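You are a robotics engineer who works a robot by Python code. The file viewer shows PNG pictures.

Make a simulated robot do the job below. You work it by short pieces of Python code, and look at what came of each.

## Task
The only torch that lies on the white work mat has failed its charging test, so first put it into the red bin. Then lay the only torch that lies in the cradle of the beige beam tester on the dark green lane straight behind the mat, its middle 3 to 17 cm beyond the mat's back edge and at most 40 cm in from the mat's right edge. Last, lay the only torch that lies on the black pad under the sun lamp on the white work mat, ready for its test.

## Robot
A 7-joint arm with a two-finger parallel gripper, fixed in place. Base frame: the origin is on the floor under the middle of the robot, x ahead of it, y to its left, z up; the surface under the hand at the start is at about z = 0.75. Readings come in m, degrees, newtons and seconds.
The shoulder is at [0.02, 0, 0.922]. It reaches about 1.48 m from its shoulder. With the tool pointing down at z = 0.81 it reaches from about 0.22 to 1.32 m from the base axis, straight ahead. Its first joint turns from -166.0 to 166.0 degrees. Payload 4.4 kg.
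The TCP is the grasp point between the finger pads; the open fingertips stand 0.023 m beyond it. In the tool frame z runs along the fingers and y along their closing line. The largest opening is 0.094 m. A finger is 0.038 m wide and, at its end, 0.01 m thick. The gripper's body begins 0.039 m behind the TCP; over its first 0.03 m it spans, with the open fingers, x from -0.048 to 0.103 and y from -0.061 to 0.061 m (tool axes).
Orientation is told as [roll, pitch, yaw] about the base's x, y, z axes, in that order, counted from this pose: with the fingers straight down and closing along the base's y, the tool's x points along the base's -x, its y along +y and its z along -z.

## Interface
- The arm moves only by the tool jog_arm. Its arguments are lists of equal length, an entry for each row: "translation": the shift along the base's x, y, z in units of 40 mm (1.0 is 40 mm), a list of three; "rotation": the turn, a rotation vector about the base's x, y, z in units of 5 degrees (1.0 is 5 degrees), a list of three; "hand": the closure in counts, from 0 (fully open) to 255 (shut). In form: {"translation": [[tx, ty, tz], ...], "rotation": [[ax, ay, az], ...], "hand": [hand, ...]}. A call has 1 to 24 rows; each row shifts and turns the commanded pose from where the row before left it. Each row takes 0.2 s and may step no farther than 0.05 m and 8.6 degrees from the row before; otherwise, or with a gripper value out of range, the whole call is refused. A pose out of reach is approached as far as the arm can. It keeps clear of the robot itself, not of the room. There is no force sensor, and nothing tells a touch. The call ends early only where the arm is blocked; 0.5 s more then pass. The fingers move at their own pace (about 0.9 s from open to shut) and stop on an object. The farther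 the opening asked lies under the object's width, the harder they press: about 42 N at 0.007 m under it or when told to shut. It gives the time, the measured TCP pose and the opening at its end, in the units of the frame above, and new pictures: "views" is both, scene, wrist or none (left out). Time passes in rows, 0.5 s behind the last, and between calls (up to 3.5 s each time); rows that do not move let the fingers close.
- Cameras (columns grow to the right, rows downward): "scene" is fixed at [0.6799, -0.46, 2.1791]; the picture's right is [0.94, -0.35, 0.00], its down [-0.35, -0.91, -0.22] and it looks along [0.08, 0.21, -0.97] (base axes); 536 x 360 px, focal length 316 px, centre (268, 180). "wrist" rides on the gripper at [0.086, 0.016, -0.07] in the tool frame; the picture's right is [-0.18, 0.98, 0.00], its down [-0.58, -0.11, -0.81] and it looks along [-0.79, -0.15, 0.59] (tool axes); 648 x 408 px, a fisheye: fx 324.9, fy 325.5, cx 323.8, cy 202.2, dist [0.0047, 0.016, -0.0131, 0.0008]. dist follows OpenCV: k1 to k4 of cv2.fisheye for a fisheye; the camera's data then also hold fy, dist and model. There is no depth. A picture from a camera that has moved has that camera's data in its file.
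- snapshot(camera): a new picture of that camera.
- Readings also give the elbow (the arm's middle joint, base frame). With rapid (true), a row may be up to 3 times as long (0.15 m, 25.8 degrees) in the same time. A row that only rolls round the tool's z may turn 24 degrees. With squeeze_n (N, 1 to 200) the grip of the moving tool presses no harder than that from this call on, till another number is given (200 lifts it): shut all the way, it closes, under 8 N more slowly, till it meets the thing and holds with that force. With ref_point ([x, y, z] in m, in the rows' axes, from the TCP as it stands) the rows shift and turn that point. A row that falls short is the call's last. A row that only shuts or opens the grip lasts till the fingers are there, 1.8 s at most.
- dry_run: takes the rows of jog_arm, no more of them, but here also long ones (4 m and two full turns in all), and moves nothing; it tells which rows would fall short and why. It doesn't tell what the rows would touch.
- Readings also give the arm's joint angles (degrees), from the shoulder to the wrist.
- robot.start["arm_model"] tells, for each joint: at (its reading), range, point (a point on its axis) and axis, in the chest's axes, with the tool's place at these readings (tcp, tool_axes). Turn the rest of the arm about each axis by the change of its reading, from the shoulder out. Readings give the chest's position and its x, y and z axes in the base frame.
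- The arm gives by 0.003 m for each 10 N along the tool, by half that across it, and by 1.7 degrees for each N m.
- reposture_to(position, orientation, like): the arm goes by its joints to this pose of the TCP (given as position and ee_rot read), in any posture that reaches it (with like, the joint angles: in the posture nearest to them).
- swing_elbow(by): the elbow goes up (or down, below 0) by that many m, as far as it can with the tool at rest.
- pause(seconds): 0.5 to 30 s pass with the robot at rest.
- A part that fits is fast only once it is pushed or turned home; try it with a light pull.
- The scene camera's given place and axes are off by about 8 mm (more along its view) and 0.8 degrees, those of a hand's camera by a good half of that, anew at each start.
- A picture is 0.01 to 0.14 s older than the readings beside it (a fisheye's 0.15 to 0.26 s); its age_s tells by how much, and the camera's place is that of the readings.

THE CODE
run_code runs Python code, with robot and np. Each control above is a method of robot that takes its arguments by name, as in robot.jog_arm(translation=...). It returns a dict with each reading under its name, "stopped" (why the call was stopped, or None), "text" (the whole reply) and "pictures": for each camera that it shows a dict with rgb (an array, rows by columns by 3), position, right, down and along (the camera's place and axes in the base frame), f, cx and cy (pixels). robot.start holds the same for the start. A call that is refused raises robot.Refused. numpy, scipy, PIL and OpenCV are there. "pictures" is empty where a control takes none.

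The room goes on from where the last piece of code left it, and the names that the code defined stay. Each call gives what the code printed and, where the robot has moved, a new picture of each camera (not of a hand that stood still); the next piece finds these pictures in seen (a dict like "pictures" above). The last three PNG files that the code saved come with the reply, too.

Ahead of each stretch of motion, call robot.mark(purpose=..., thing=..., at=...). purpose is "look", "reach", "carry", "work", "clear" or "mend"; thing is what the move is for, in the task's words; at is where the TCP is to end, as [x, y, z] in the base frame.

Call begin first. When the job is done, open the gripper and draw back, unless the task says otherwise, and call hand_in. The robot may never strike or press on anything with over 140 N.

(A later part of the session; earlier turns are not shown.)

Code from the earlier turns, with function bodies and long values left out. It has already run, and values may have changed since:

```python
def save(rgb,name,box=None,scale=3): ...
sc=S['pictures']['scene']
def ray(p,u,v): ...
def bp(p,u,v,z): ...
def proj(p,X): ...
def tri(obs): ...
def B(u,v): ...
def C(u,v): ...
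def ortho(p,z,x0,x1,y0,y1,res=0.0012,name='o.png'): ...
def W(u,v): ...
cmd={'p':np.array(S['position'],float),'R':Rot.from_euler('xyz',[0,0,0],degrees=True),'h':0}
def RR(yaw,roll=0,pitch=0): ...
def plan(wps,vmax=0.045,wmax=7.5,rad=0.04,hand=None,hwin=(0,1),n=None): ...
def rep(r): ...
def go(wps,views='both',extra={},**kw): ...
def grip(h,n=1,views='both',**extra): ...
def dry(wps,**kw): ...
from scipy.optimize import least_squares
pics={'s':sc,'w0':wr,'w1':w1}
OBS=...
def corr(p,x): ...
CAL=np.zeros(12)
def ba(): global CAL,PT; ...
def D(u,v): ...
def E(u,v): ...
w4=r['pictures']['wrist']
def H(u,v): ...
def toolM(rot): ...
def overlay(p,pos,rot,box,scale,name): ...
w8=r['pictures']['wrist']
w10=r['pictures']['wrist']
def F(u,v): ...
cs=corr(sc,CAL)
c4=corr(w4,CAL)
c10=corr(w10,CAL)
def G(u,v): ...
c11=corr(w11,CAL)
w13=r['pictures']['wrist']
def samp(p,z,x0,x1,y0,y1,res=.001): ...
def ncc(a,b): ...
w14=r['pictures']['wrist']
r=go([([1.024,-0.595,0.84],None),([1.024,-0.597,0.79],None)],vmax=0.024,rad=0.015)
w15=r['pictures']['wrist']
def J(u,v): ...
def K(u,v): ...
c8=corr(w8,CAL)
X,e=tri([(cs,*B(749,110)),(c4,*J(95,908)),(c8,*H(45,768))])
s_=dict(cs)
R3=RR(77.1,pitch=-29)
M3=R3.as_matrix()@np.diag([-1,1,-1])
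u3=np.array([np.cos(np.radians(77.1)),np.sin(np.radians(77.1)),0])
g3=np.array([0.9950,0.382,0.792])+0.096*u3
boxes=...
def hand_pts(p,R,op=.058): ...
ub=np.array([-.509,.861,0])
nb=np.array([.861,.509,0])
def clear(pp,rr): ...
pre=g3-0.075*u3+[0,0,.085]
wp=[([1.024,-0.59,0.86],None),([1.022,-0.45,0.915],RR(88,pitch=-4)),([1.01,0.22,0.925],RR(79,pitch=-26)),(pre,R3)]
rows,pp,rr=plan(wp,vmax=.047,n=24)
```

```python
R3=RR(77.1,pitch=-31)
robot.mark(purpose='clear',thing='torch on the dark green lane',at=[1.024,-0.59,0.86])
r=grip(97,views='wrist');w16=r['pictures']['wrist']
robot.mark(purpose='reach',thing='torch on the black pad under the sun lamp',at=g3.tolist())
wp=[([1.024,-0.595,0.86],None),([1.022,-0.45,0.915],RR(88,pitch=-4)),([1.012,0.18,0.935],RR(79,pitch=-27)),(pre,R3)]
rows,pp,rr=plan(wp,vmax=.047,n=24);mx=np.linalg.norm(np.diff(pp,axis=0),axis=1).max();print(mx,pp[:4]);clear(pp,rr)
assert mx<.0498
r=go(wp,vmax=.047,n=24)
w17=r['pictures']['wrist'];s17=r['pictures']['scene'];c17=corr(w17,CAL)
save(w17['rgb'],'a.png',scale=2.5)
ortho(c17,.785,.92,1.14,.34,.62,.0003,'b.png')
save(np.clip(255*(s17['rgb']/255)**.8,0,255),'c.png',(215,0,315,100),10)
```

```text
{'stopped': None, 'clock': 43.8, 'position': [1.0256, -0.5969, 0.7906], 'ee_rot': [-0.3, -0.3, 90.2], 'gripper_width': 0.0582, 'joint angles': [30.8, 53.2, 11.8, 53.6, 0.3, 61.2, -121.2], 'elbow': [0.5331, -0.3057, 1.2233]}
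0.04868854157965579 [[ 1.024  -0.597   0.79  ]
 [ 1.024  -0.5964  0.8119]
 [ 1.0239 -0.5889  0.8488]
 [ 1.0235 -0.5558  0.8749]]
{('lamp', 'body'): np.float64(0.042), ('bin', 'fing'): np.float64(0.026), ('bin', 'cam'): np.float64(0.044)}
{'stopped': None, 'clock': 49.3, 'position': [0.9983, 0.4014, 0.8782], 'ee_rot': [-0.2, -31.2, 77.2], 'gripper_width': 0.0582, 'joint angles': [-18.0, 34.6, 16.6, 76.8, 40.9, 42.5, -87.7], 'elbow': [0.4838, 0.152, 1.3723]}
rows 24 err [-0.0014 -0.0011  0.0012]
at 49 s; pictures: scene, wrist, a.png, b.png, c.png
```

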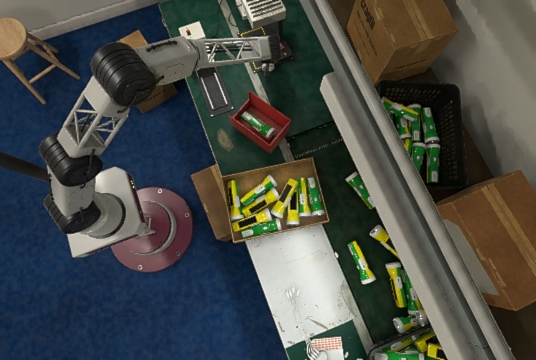

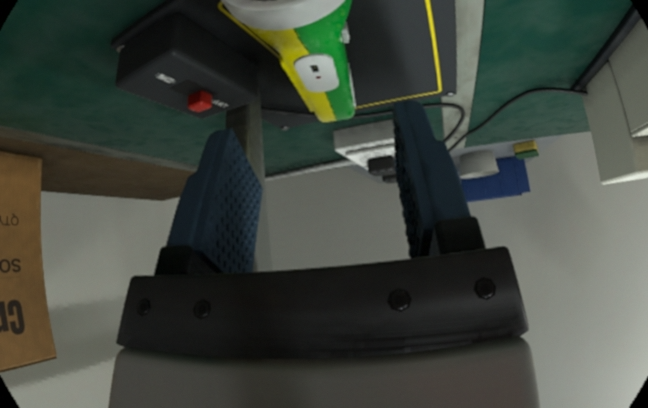

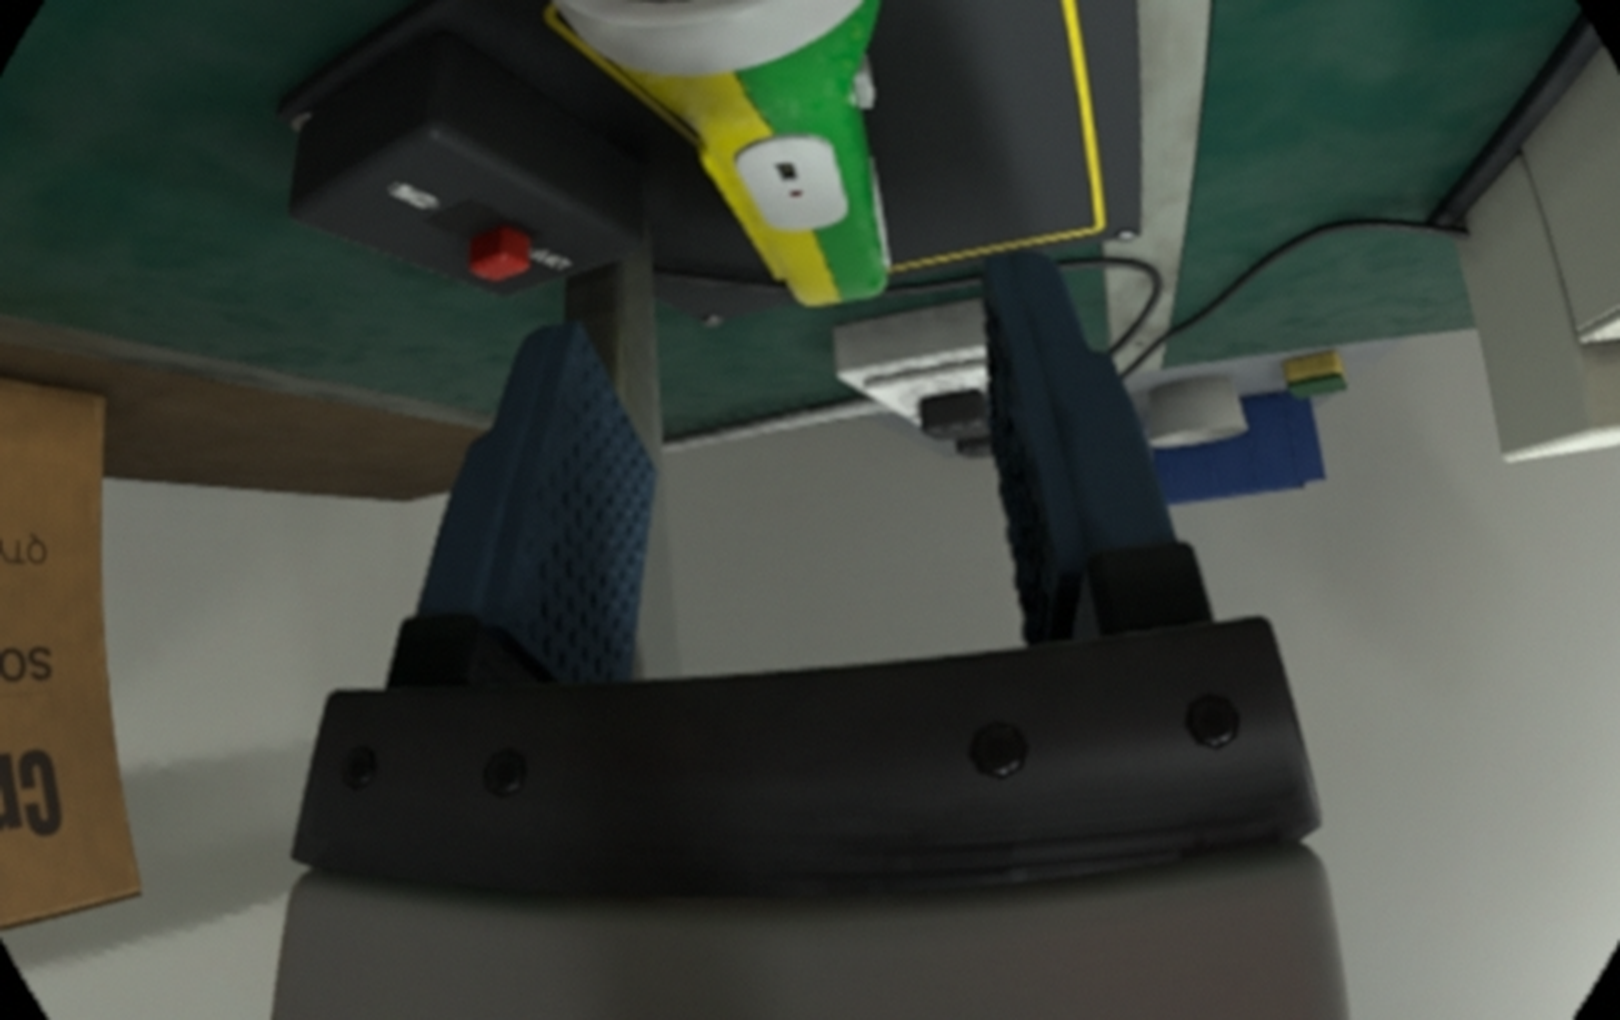

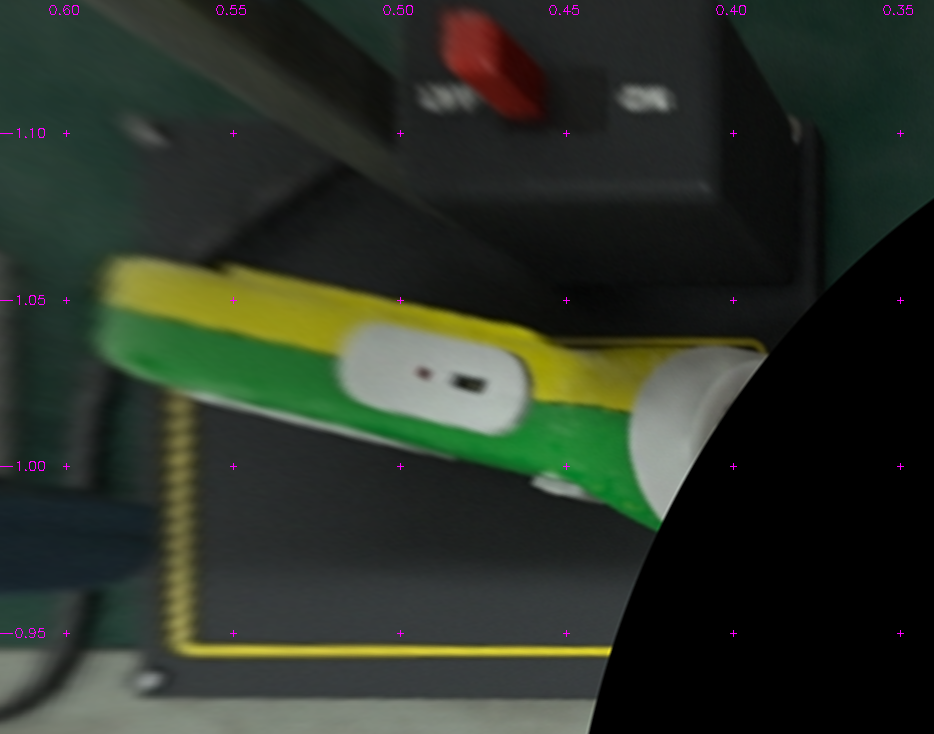

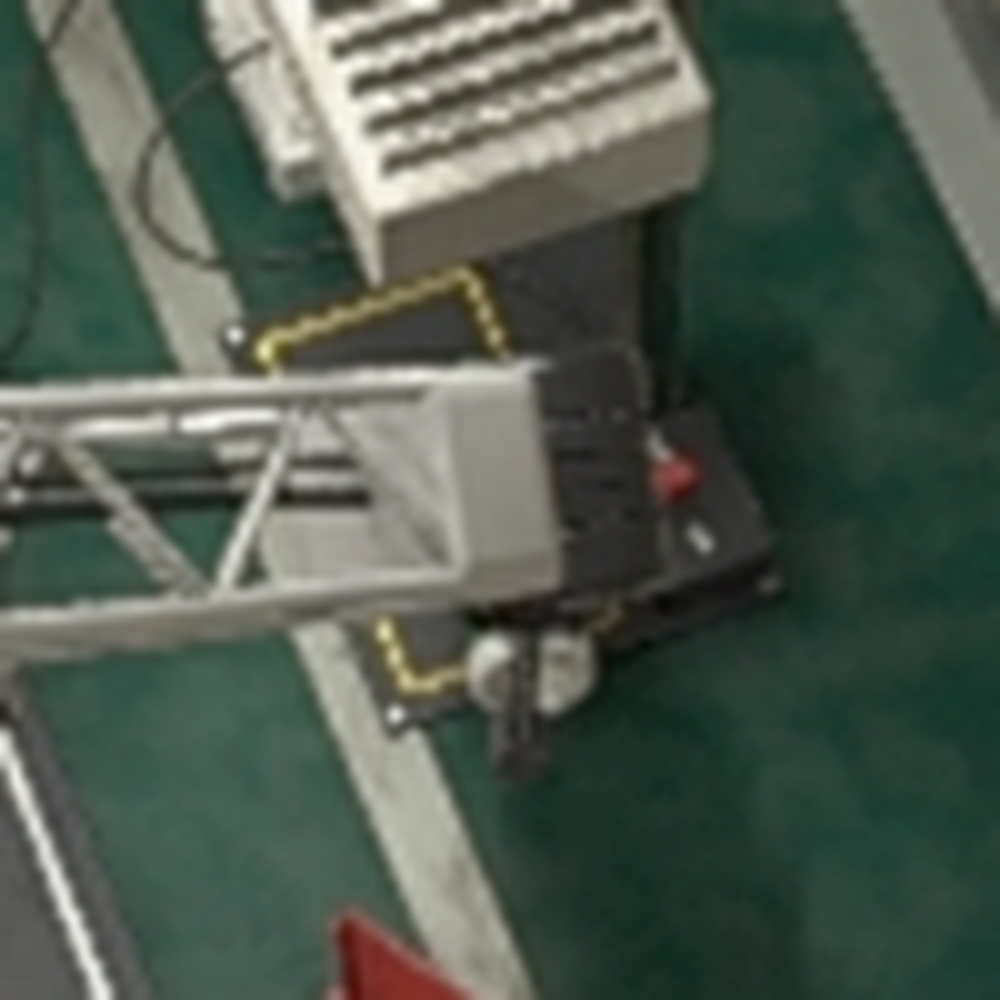

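```python
pics['w17']=w17;pics['w13']=w13
def L(u,v): return (225+u/13-.5,v/13-.5)
for k in ('port2','sw2','hoodA','hoodB'): OBS.pop(k,None)
OBS['port3']={'s':L(543,700),'w10':K(195,428),'w4':J(482,377),'w17':W(787,172)}
OBS['led3']={'w10':K(215,448),'w17':W(796,193)}
OBS['lampsw']['w17']=W(499,256)
OBS['yelFL']['w17']=W(1100,228);OBS['yelFL']['w13']=H(362,537)
OBS['padFL']['w13']=H(139,305);OBS['yelFR']['w13']=H(138,326)
OBS['screwFL']={'s':L(175,436),'w17':W(1127,235)}
OBS['screwBL']={'w4':J(369,433),'w17':W(713,320),'w10':K(417,614)}
OBS['padBR']['w17']=W(300,122)
OBS['sw3']={'s':L(487,737),'w4':J(549,347),'w10':K(270,360),'w17':W(866,88),'w13':H(105,421)}
OBS['boxc']={'s':L(733,757),'w4':J(308,215),'w17':W(436,133)}
ba()
c17=corr(w17,CAL);cs=corr(sc,CAL)
for n,uv,z in [('sw far top',(870,107),.789),('seam near',(770,137),.802),('seam mid',(815,232),.801),('seam tail',(840,302),.797),('oval near',(790,136),.804),('oval far',(808,231),.802),('green',(868,135),.786),('green tail',(887,275),.785),('panel near',(700,150),.793),('panel far',(778,280),.788)]:
    print(n,bp(c17,*W(*uv),z))
```

```text
cost 26.212348298509525 cal [-0.0028 -0.0036  0.0193] [ 0.4127 -0.2496  0.7041] [ 0.0026 -0.0016 -0.0024] [-0.0871  0.027   0.2596] zmat 0.7508520947584074
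reddot [ 0.6486 -0.6485  0.7509] {'s': [-0.0, -0.6], 'w0': [0.3, -0.3], 'w1': [-0.4, -0.3], 'w5': [1.6, -0.0]}
blackdot [ 0.6752 -0.7589  0.7509] {'s': [-0.1, -0.2], 'w0': [-0.2, -0.3], 'w1': [-0.2, -0.3]}
whitebit [ 0.946  -0.5547  0.7529] {'s': [0.2, 0.3], 'w0': [-0.1, -0.5], 'w1': [0.1, -0.9], 'w5': [0.5, 1.2]}
dot [ 0.8875 -0.4437  0.7508] {'s': [0.2, 0.2], 'w0': [0.0, 0.1], 'w1': [-0.2, -0.6], 'w5': [1.0, 1.0]}
dot2 [ 0.9063 -0.5338  0.7509] {'s': [-0.0, -0.0], 'w0': [0.1, -0.2], 'w1': [0.0, -0.0], 'w5': [0.7, 0.4]}
smudge [ 0.7838 -0.7145  0.7507] {'s': [0.2, -0.1], 'w0': [0.2, 0.1], 'w1': [0.1, -0.1], 'w2': [-0.2, -0.7]}
switch1 [ 0.8832 -0.7466  0.7936] {'s': [-0.1, -0.0], 'w0': [-0.3, -0.3], 'w1': [-0.1, -0.3]}
matFR [ 0.6022 -0.8173  0.7509] {'s': [-0.1, 0.2], 'w0': [0.5, -0.2]}
boxBR [ 0.9621 -0.4103  0.8143] {'s': [0.0, -0.0], 'w0': [-0.1, -0.1]}
binB [0.9739 0.0491 0.8748] {'s': [-0.1, -0.1], 'w0': [-0.3, 0.1]}
binC [0.8536 0.2504 0.8741] {'s': [-0.4, 0.2], 'w0': [-0.6, -0.0], 'w4': [-1.2, 1.1]}
binD [0.7278 0.172  0.8768] {'s': [0.0, -0.1], 'w0': [-0.1, 0.3], 'w4': [-0.8, 0.8]}
lampsw [1.1003 0.4517 0.7974] {'s': [0.3, 0.2], 'w0': [-0.3, -0.1], 'w4': [-0.4, -0.0], 'w10': [-1.7, -0.1], 'w17': [0.4, 0.2]}
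tbase2 [0.7617 0.2596 0.7584] {'s': [-0.1, -0.0], 'w0': [-0.2, 0.3]}
sp1 [ 0.845  -0.7495  0.7508] {'w1': [-0.2, -0.5], 'w2': [-0.2, -0.6]}
sp2 [ 0.8437 -0.7139  0.7509] {'w1': [0.3, -0.2], 'w2': [-0.4, -0.7]}
sp3 [ 0.7237 -0.6936  0.7509] {'w1': [-0.1, -0.2], 'w2': [-0.2, -0.6]}
binA [ 0.844  -0.0262  0.8755] {'s': [-0.2, -0.2], 'w0': [-0.4, 0.2]}
padFL [0.9313 0.404  0.7598] {'s': [0.1, -0.3], 'w0': [0.2, 0.8], 'w4': [-0.7, 0.7], 'w10': [-1.7, -1.1], 'w13': [2.2, 0.1]}
padBR [1.1312 0.4003 0.7617] {'s': [-0.6, 0.3], 'w4': [-1.4, 0.4], 'w17': [0.6, 0.1]}
yelFR [0.9434 0.4146 0.7597] {'s': [-0.4, -0.0], 'w4': [-1.5, 1.3], 'w10': [-1.7, -1.0], 'w13': [2.2, -0.1]}
yelFL [0.9426 0.6265 0.7602] {'s': [0.2, 0.0], 'w4': [-0.6, 0.7], 'w17': [0.3, 0.5], 'w13': [1.9, -0.6]}
railA [0.744  0.4625 0.77  ] {'s': [0.3, 0.1], 'w10': [-1.4, -0.6]}
railB [0.6738 0.4656 0.7677] {'s': [-0.2, 0.1], 'w10': [-1.4, -0.5]}
port3 [1.0106 0.4437 0.8064] {'s': [-0.2, -0.0], 'w10': [-1.6, -1.1], 'w4': [-0.3, 0.3], 'w17': [0.3, 0.6]}
head3 [0.9958 0.3794 0.7883] {'s': [0.1, -0.4], 'w10': [-1.5, -1.4], 'w4': [-0.9, 1.1]}
led3 [1.0126 0.4533 0.8065] {'w10': [-1.6, -0.8], 'w17': [0.4, 0.3]}
screwFL [0.9311 0.6369 0.7609] {'s': [0.0, -0.0], 'w17': [0.3, 0.2]}
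screwBL [1.1316 0.6385 0.7602] {'w4': [-0.4, 0.4], 'w17': [0.2, 0.1], 'w10': [-1.5, -0.2]}
sw3 [0.9915 0.4474 0.7874] {'s': [0.3, 0.2], 'w4': [0.0, 0.1], 'w10': [-1.8, 1.2], 'w17': [0.3, -0.5], 'w13': [2.0, 3.0]}
boxc [1.0773 0.4046 0.7885] {'s': [0.8, -0.1], 'w4': [-1.3, 3.8], 'w17': [0.5, -0.5]}
sw far top [0.9929 0.4534 0.789 ]
seam near [1.0102 0.4343 0.802 ]
seam mid [1.0209 0.4866 0.801 ]
seam tail [1.0382 0.5546 0.797 ]
oval near [1.0053 0.4331 0.804 ]
oval far [1.0215 0.4829 0.802 ]
green [0.9985 0.4701 0.786 ]
green tail [1.0238 0.5693 0.785 ]
panel near [1.0317 0.4441 0.793 ]
panel far [1.0562 0.5435 0.788 ]
at 49 s; pictures: none, as the robot has not moved
```

```python
g3=np.array([1.0184,0.4755,0.7935])
wp=[(g3-0.022*u3+[0,0,.033],None),(g3,RR(77,pitch=-31))]
rows,pp,rr=plan(wp,vmax=.024,rad=.015);clear(pp,rr)
robot.mark(purpose='reach',thing='torch on the black pad under the sun lamp',at=g3.tolist())
r=go(wp,vmax=.024,rad=.015)
w18=r['pictures']['wrist'];s18=r['pictures']['scene'];c18=corr(w18,CAL)
save(w18['rgb'],'a.png',scale=2.5)
save(np.clip(255*(s18['rgb']/255)**.8,0,255),'c.png',(215,0,315,100),10)
print(proj(c18,np.array([PT['sw3'],PT['led3'],PT['port3']]))*2.5)
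```

```text
{('lamp', 'body'): np.float64(0.039), ('post', 'body'): np.float64(0.017), ('swbox', 'body'): np.float64(0.025), ('redsw', 'body'): np.float64(0.029), ('post', 'fing'): np.float64(0.019), ('swbox', 'fing'): np.float64(0.004), ('redsw', 'fing'): np.float64(0.027), ('lamp', 'wrist'): np.float64(0.023), ('lamp', 'fore'): np.float64(0.026)}
{'stopped': None, 'clock': 51.1, 'position': [1.0185, 0.4728, 0.7906], 'ee_rot': [-0.2, -31.2, 77.2], 'gripper_width': 0.0582, 'joint angles': [-21.5, 41.8, 17.3, 70.8, 42.3, 39.2, -86.7], 'elbow': [0.5258, 0.1975, 1.3081]}
rows 7 err [ 0.0001 -0.0027 -0.0029]
[[917.6564 401.0443]
 [768.8004 606.8207]
 [746.3243 610.0231]]
at 51 s; pictures: scene, wrist, a.png, c.png
```

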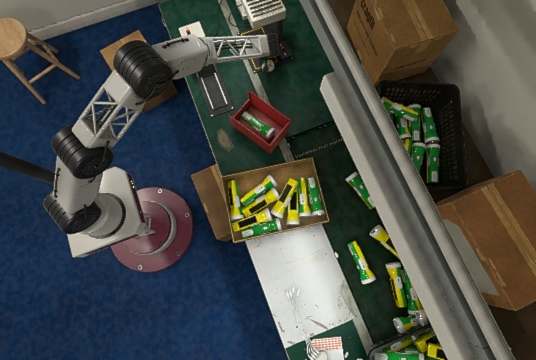

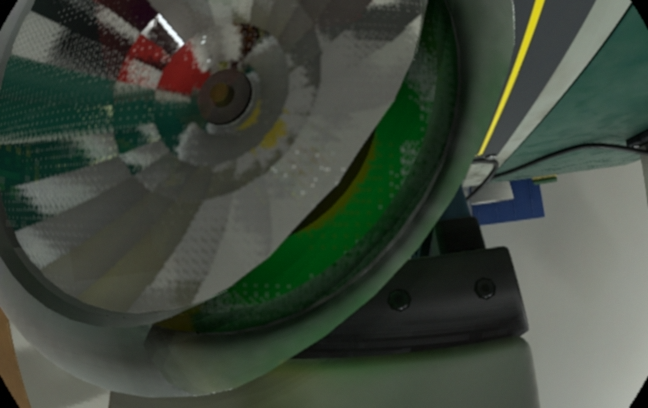

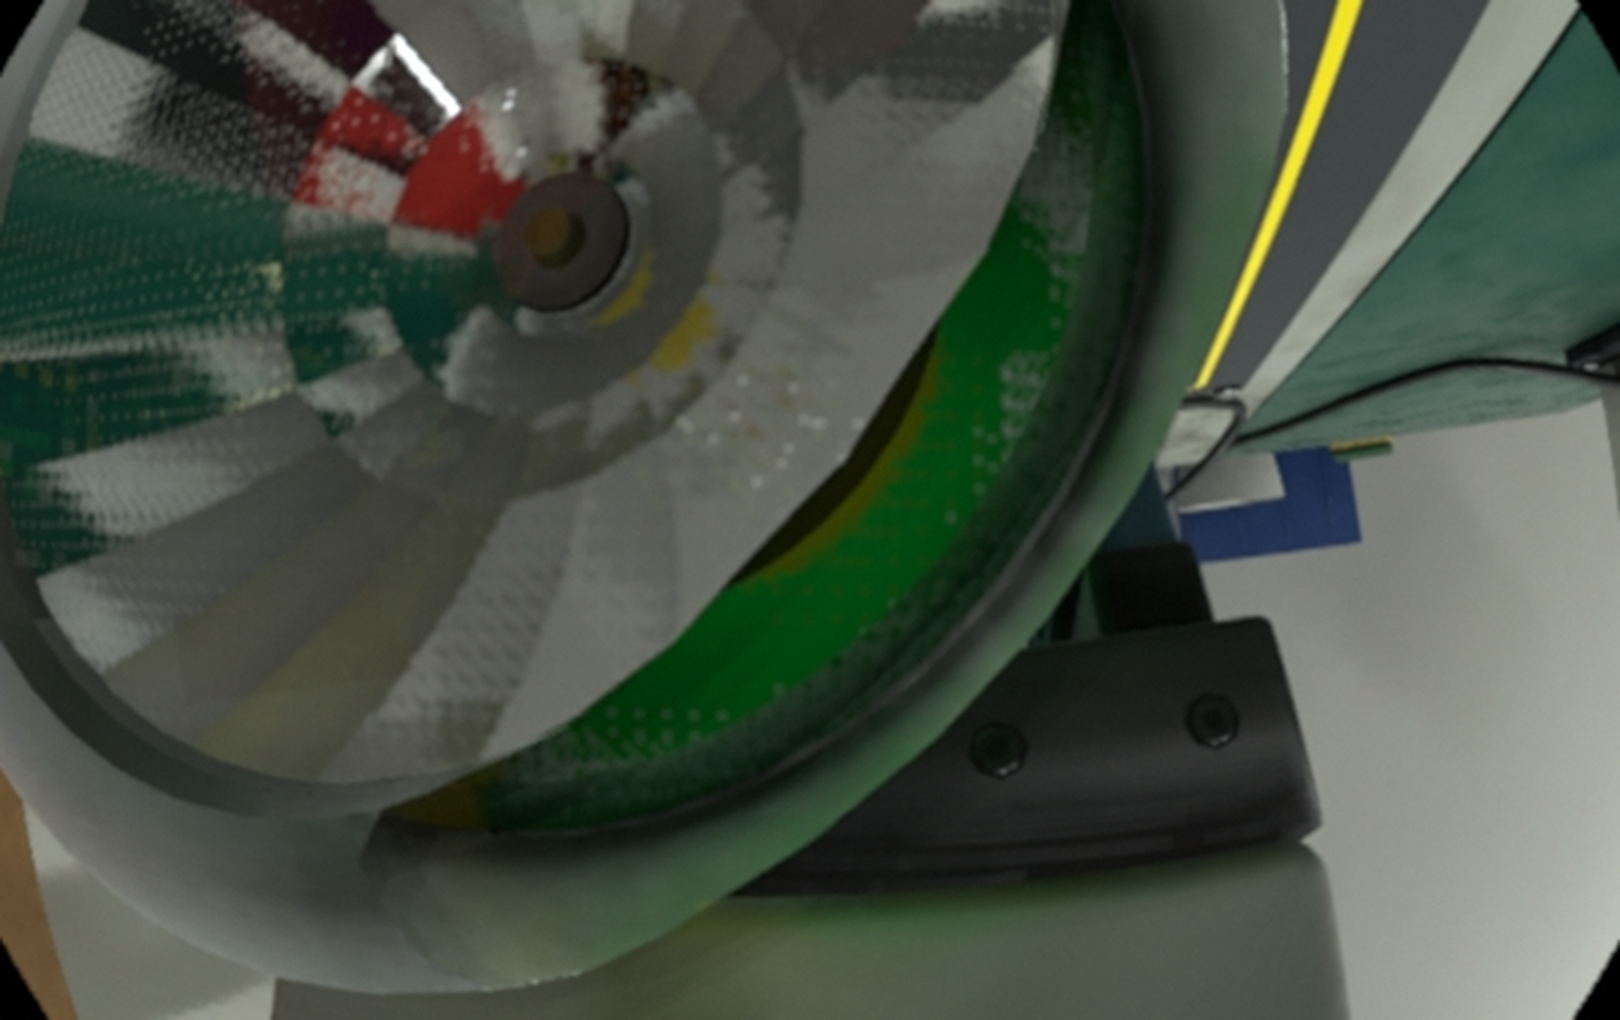

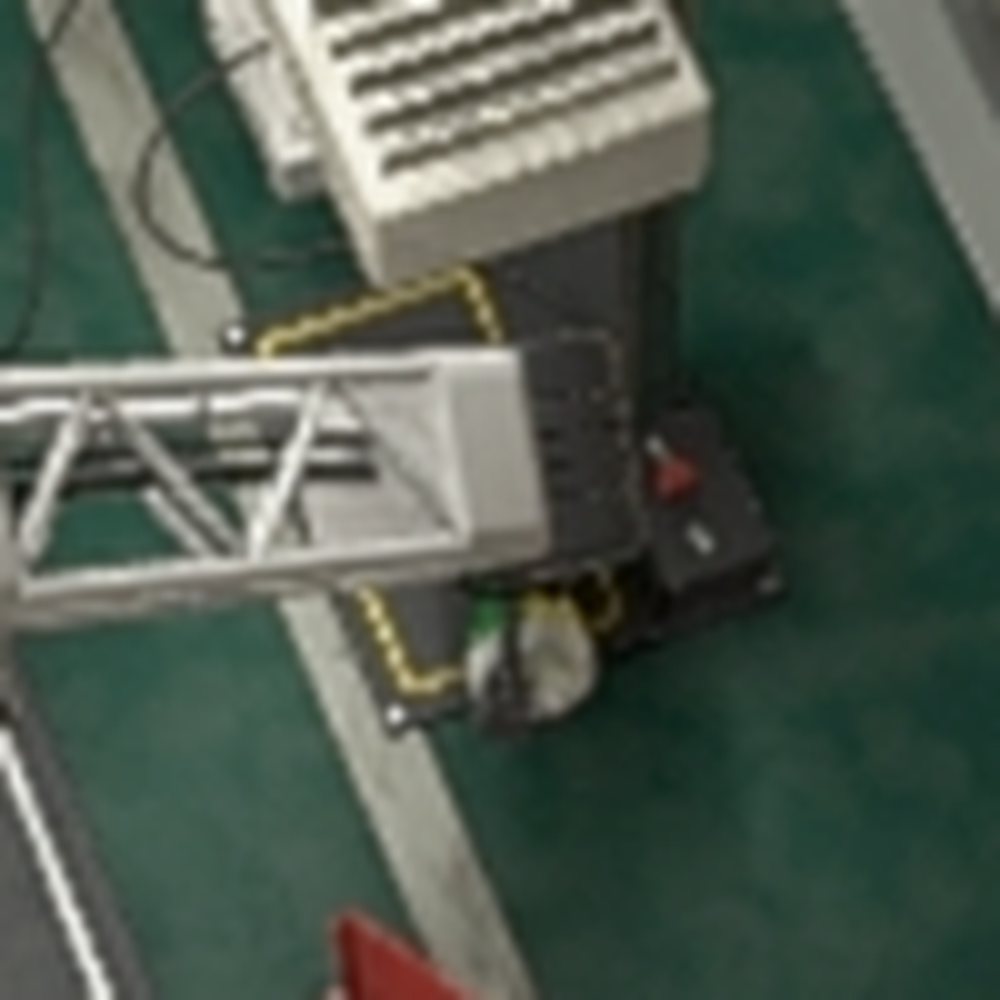

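```python
c18=corr(w18,CAL)
ax=np.array([u3[0],u3[1],-0.055]);ax/=np.linalg.norm(ax)
pts=[(380,990),(200,935),(60,850),(730,890),(940,740),(1100,555),(1200,385),(1270,200),(1285,60)]
def res(c):
    o=[]
    for u,v in pts:
        d=ray(c18,*W(u,v));t=((c-c18['position'])@ax)/(d@ax);o.append(np.linalg.norm(c18['position']+t*d-c)-.0275)
    return o
o=least_squares(res,PT['head3']);print(o.x,np.round(o.fun,4),'cam',c18['position'],'cam-lens gap',(o.x-c18['position'])@ax)
p=np.array(r['position']);M=toolM(r['ee_rot'])
for n,q in [('switch rear top',np.array([0.9929,0.4534,0.792]))]:
    print(n,(q-p)@M)
```

```text
[0.9933 0.3776 0.7855] [ 0.0002 -0.0003  0.0001  0.      0.0001  0.     -0.      0.     -0.0001] cam [0.9735 0.3696 0.8041] cam-lens gap 0.013247902772517965
switch rear top [ 0.0203  0.0206 -0.014 ]
at 51 s; pictures: none, as the robot has not moved
```

```python
r=go([(g3+0.003*u3+[-0.001,0,0.002],None)],n=1,views='none')
p=np.array(r['position']);M=toolM(r['ee_rot']);gap=((np.array([0.9929,0.4534,0.792])-p)@M)[0]-.019;print('gap',gap)
if gap>0.003:
    r=grip(255);w19=r['pictures']['wrist'];p3=np.array(r['position'])
```

```text
{'stopped': None, 'clock': 51.7, 'position': [1.0175, 0.4765, 0.7939], 'ee_rot': [-0.2, -31.2, 77.2], 'gripper_width': 0.0582, 'joint angles': [-21.6, 41.8, 17.2, 70.7, 42.2, 39.3, -86.3], 'elbow': [0.5226, 0.1995, 1.3108]}
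rows 1 err [-0.0006 -0.0019 -0.0016]
gap 0.005913958748410594
{'stopped': None, 'clock': 53.0, 'position': [1.0175, 0.4765, 0.7939], 'ee_rot': [-0.2, -31.2, 77.1], 'gripper_width': 0.0334, 'joint angles': [-21.6, 41.8, 17.2, 70.7, 42.2, 39.3, -86.3], 'elbow': [0.5226, 0.1995, 1.3108]}
at 53 s; pictures: scene, wrist
```

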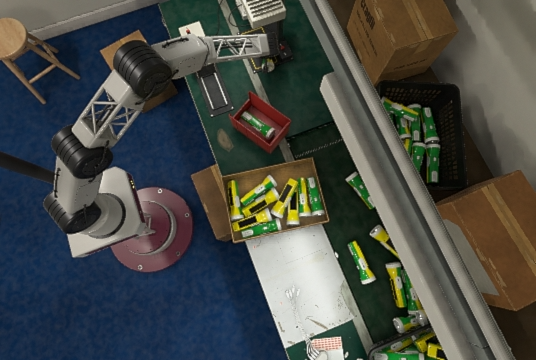

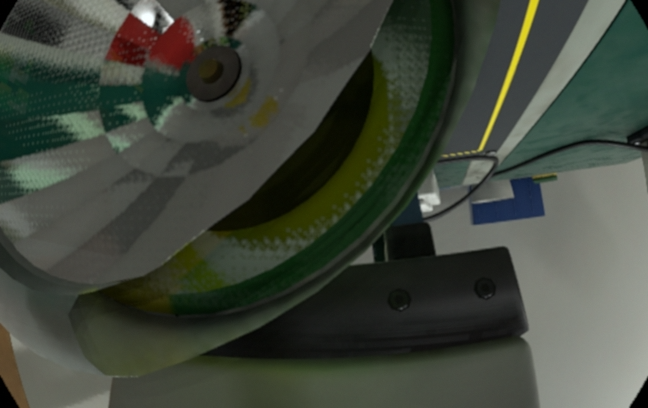

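```python
robot.mark(purpose='carry',thing='torch from the sun lamp pad to the white work mat',at=[0.835,-0.585,0.787])
p0=cmd['p'].copy()
wp=[(p0-0.015*u3+[0,0,.03],None),(p0-0.095*u3+[0,0,.075],None)]
rows,pp,rr=plan(wp,vmax=.028,rad=.015);clear(pp,rr)
r=go(wp,vmax=.028,rad=.015);w20=r['pictures']['wrist']
```

```text
{('lamp', 'body'): np.float64(0.048), ('post', 'body'): np.float64(0.014), ('swbox', 'body'): np.float64(0.027), ('redsw', 'body'): np.float64(0.03), ('post', 'fing'): np.float64(0.019), ('swbox', 'fing'): np.float64(0.005), ('redsw', 'fing'): np.float64(0.028), ('lamp', 'wrist'): np.float64(0.019), ('lamp', 'fore'): np.float64(0.022)}
{'stopped': None, 'clock': 54.7, 'position': [0.9994, 0.3833, 0.8699], 'ee_rot': [-0.2, -31.2, 77.2], 'gripper_width': 0.0334, 'joint angles': [-17.1, 33.9, 18.2, 76.4, 41.5, 42.5, -89.2], 'elbow': [0.483, 0.1408, 1.3697]}
rows 6 err [ 0.0025 -0.0025 -0.0006]
at 55 s; pictures: scene, wrist
```

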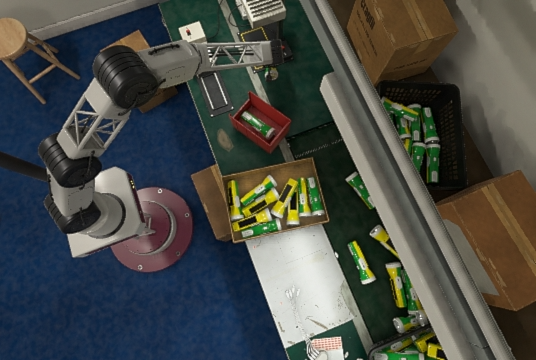

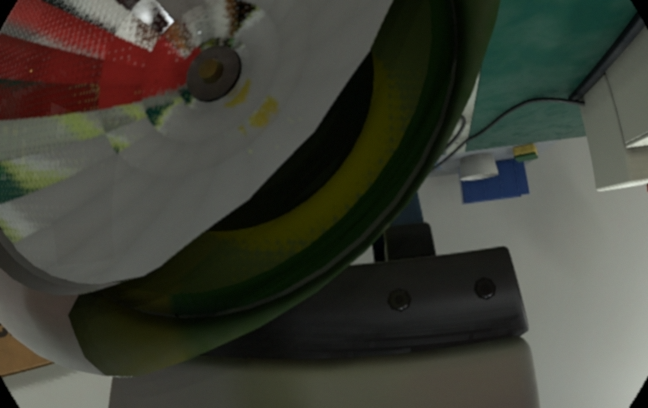

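```python
R4=RR(90,pitch=-31)
wp=[([0.995,0.255,0.945],RR(79,pitch=-31)),([0.96,0.0,0.95],RR(82,pitch=-31)),([0.85,-0.48,0.92],RR(89,pitch=-31)),([0.836,-0.57,0.865],R4)]
rows,pp,rr=plan(wp,vmax=.047,n=24);mx=np.linalg.norm(np.diff(pp,axis=0),axis=1).max();print(mx);clear(pp,rr)
dry(wp+[([0.835,-0.58,0.788],R4)],vmax=.047,n=24)
assert mx<.0498
r=go(wp,vmax=.047,n=24);w21=r['pictures']['wrist']
save(r['pictures']['scene']['rgb'],'a.png',(230,190,400,360),6)
```

```text
0.04519079152547266
{('bin', 'fing'): np.float64(0.041)}
24 every row is in reach
{'stopped': None, 'clock': 60.0, 'position': [0.8388, -0.5722, 0.8655], 'ee_rot': [0.2, -31.2, 90.0], 'gripper_width': 0.0334, 'joint angles': [39.1, 38.1, 18.0, 69.2, 24.3, 77.1, -139.4], 'elbow': [0.4213, -0.3264, 1.3369]}
rows 24 err [ 0.0028 -0.0022  0.0005]
at 60 s; pictures: scene, wrist, a.png
```

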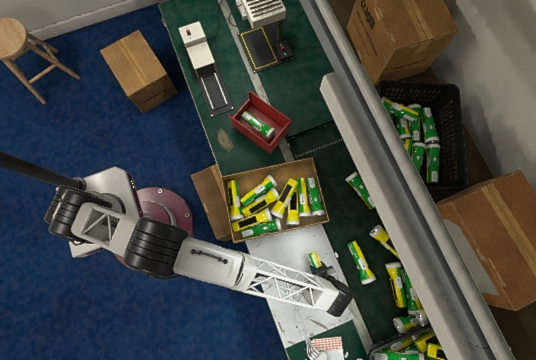

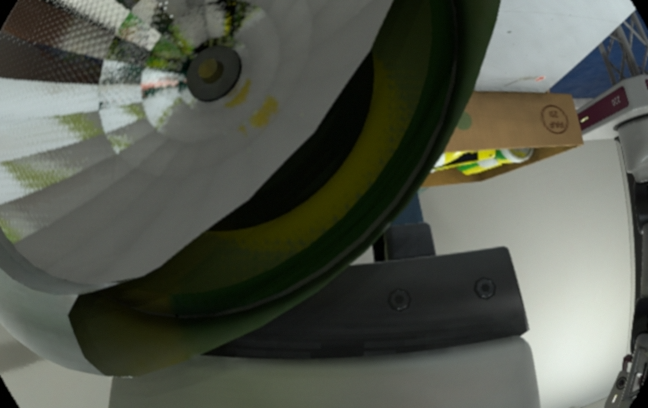

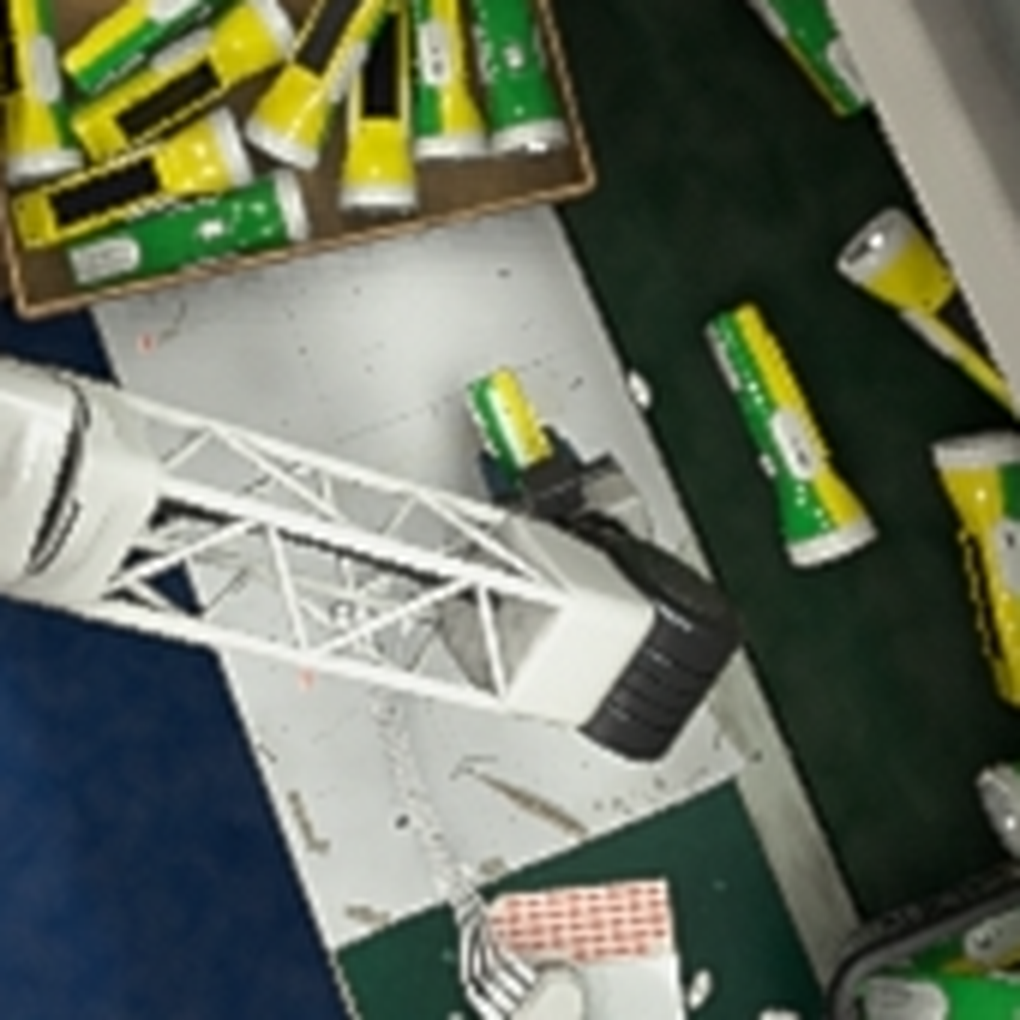

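```python
r=go([([0.834,-0.579,0.83],None),([0.834,-0.58,0.7875],None)],vmax=.022,rad=.015)
```

```text
{'stopped': None, 'clock': 61.6, 'position': [0.8353, -0.584, 0.7868], 'ee_rot': [0.2, -31.1, 90.0], 'gripper_width': 0.0334, 'joint angles': [39.6, 41.7, 19.6, 67.8, 24.3, 73.7, -141.4], 'elbow': [0.4368, -0.3482, 1.2923]}
rows 6 err [ 0.0013 -0.004  -0.0007]
at 62 s; pictures: scene, wrist
```

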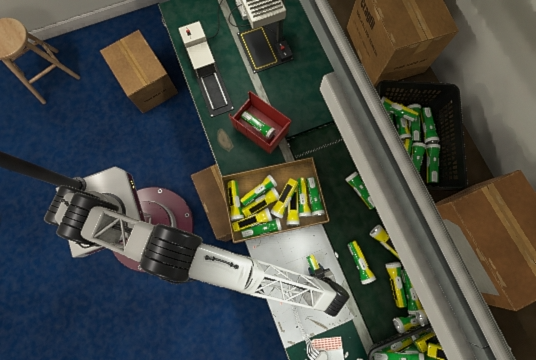

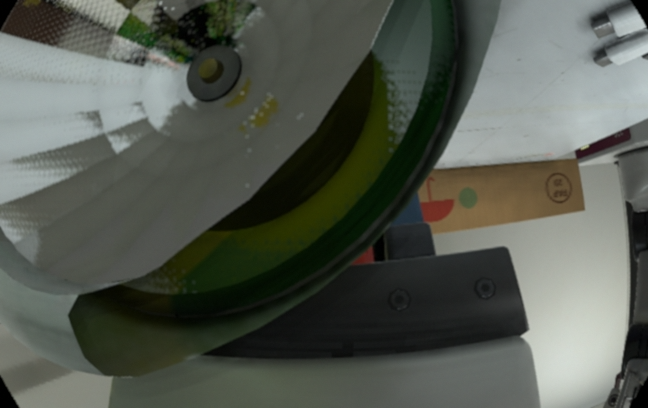

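```python
end=[0.74,-0.66,0.98]
robot.mark(purpose='clear',thing='torch on the white work mat',at=end)
r=grip(0,views='none')
r=go([([0.834,-0.625,0.865],None),(end,RR(90,pitch=-15))],vmax=.04,rad=.025)
wE=r['pictures']['wrist']
acc=np.mean([robot.snapshot(camera='scene')['pictures']['scene']['rgb'].astype(float) for _ in range(5)],0)
sE=corr(sc,CAL);sE['rgb']=acc
ortho(sE,.775,.55,1.25,-1.0,.8,.0011,'a.png')
save(wE['rgb'],'b.png',scale=2.5)
d=np.abs(acc-sc['rgb']).max(2);save(np.clip(np.stack([d]*3,2)*3,0,255),'c.png',None,2.5)
```

```text
{'stopped': None, 'clock': 62.8, 'position': [0.8353, -0.5839, 0.7867], 'ee_rot': [0.2, -31.1, 90.0], 'gripper_width': 0.0936, 'joint angles': [39.6, 41.7, 19.6, 67.8, 24.4, 73.7, -141.4], 'elbow': [0.4386, -0.3478, 1.2948]}
{'stopped': None, 'clock': 64.9, 'position': [0.7426, -0.663, 0.9802], 'ee_rot': [0.2, -15.1, 89.9], 'gripper_width': 0.0936, 'joint angles': [44.5, 30.5, 14.6, 74.6, 11.3, 71.4, -139.0], 'elbow': [0.3352, -0.3105, 1.419]}
rows 8 err [ 0.0026 -0.003   0.0002]
at 65 s; pictures: scene, wrist, a.png, b.png, c.png
```

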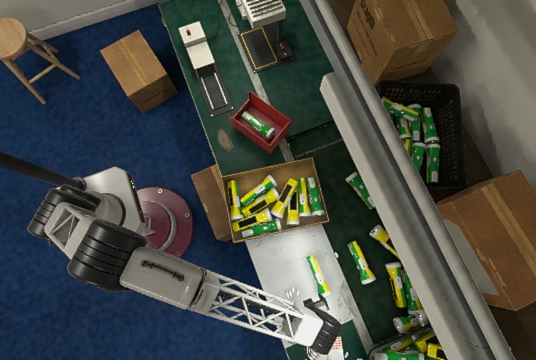

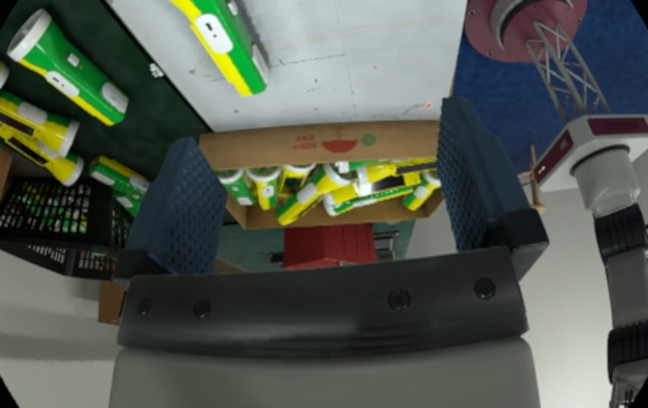

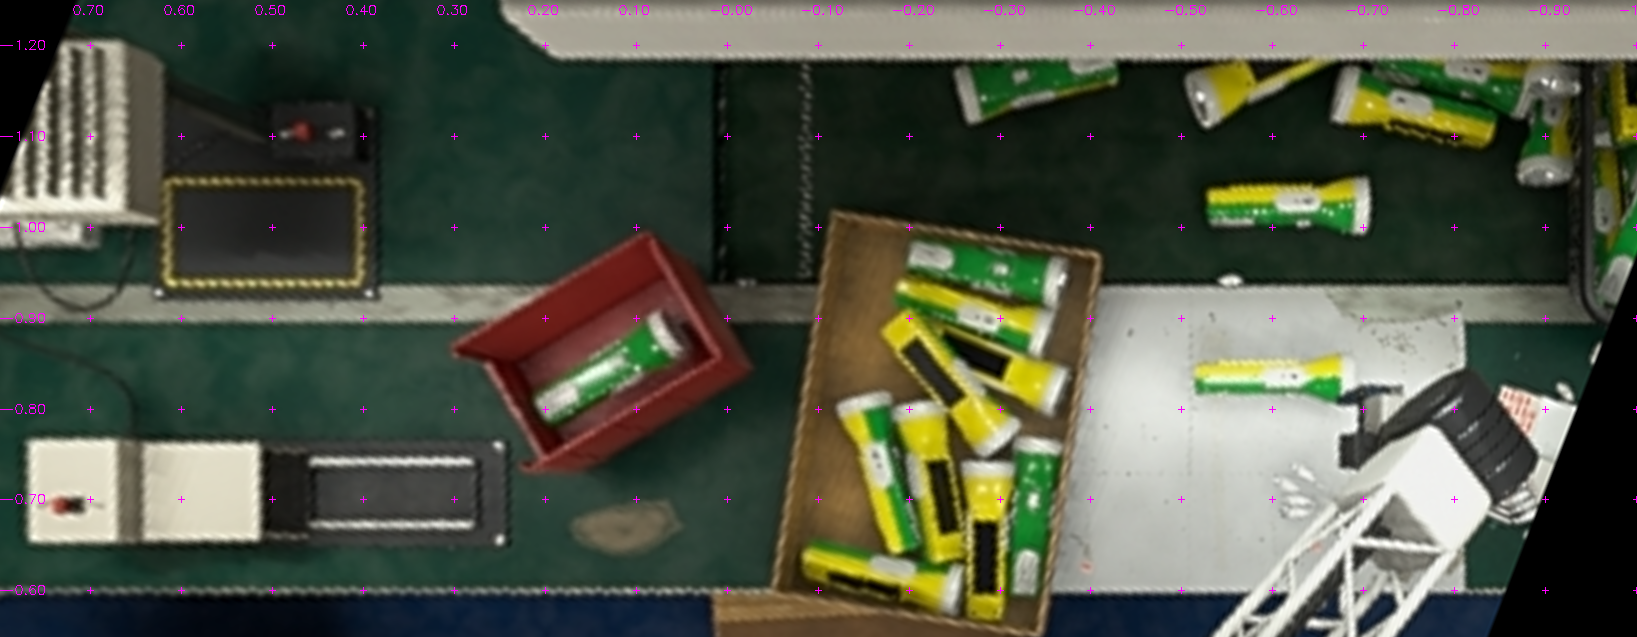

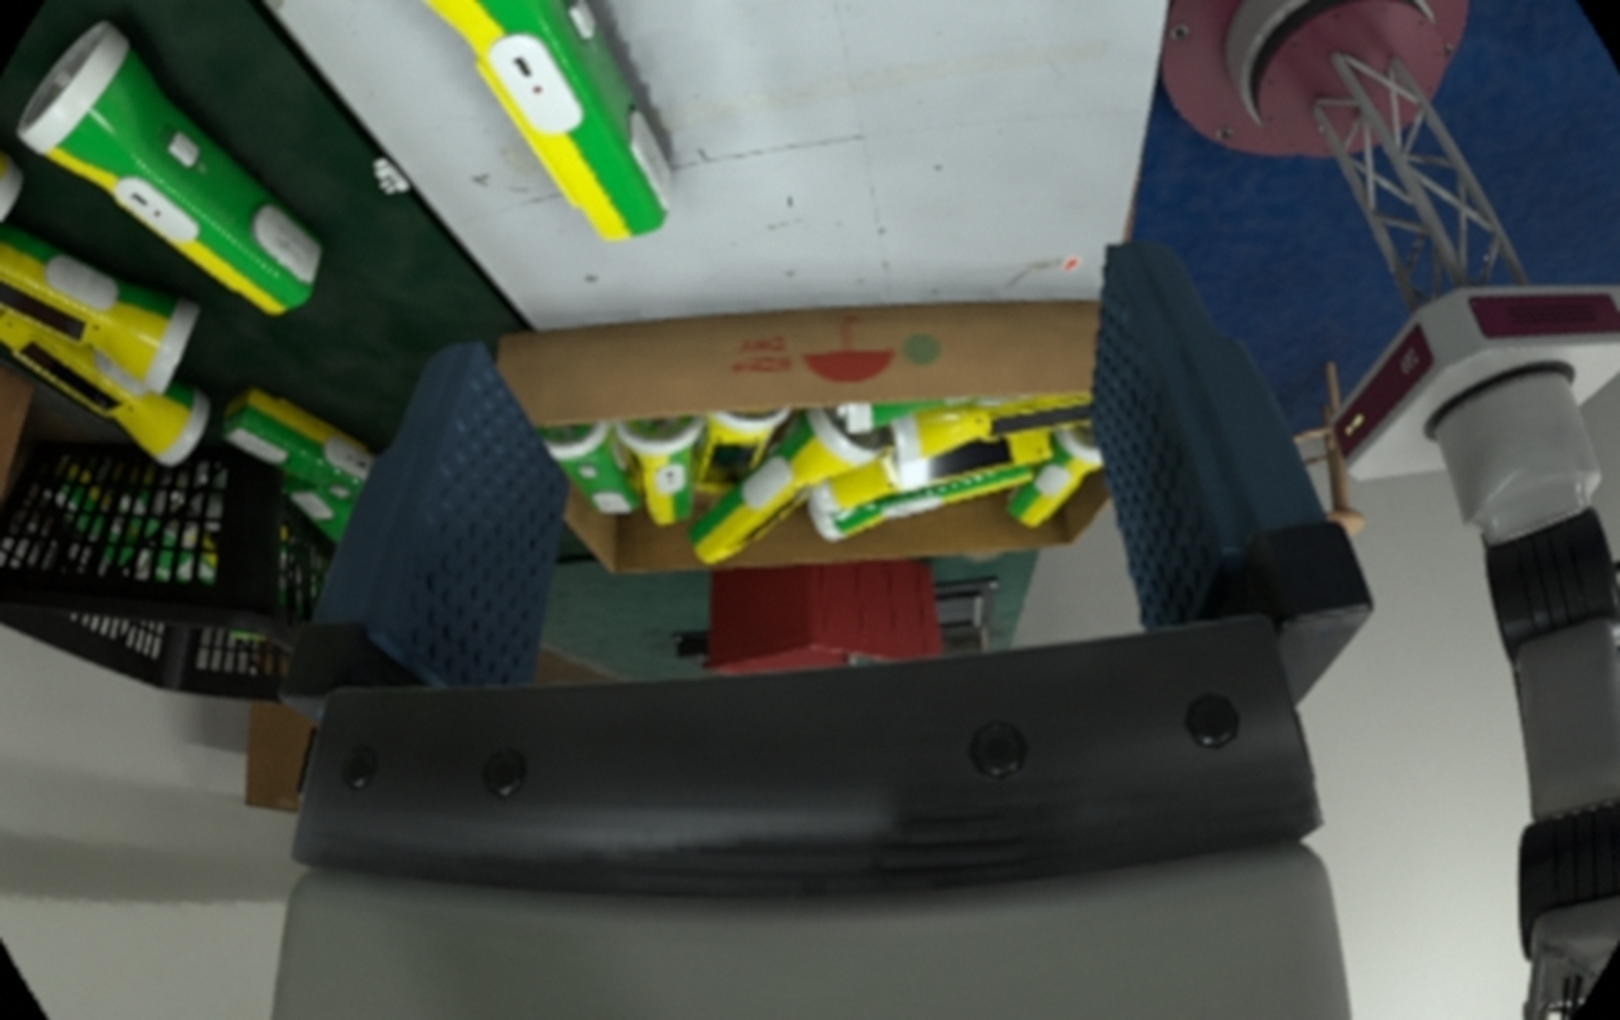

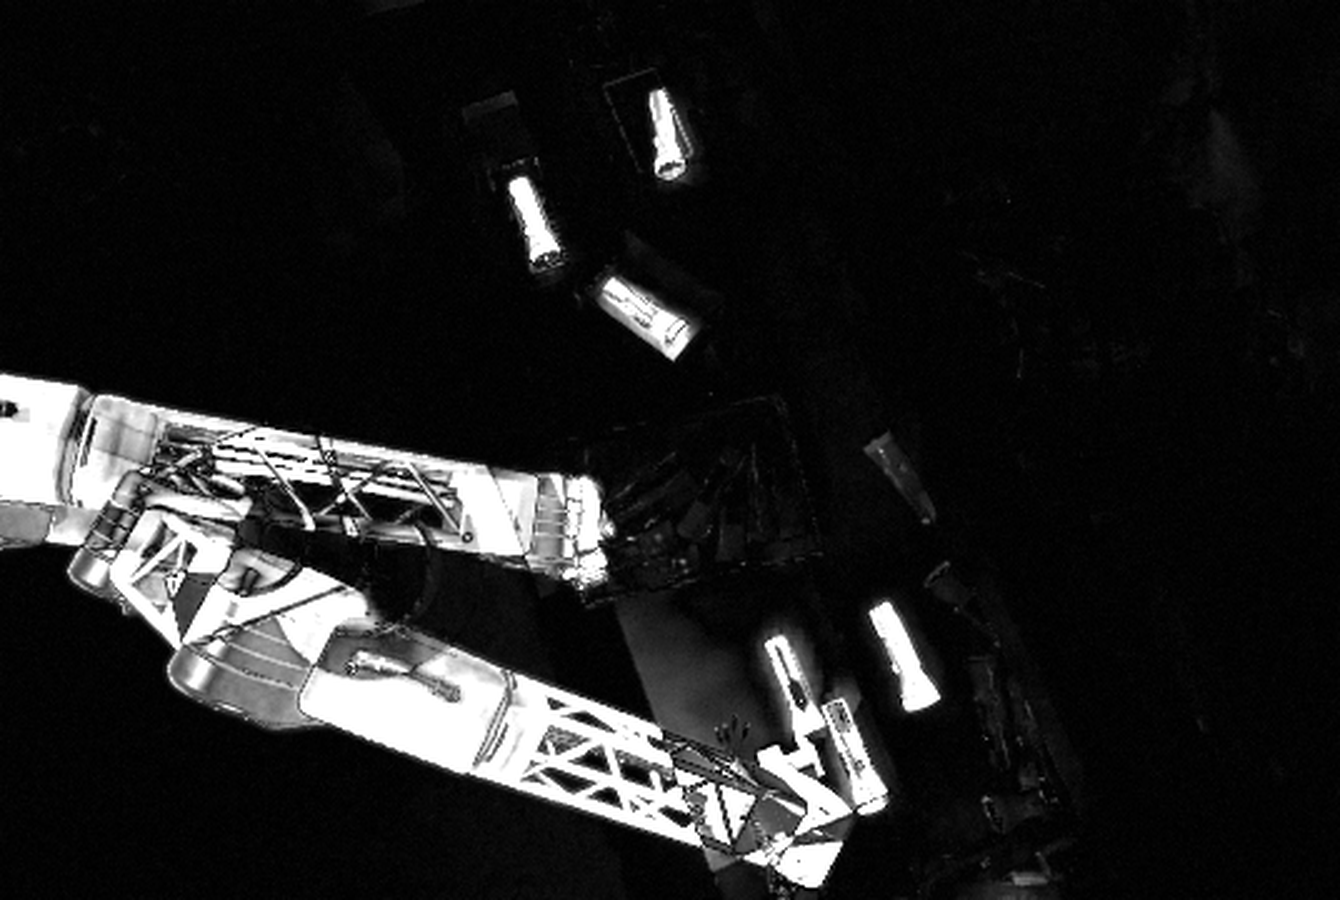

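Request:
hand_in()

```text
Handed in.
```

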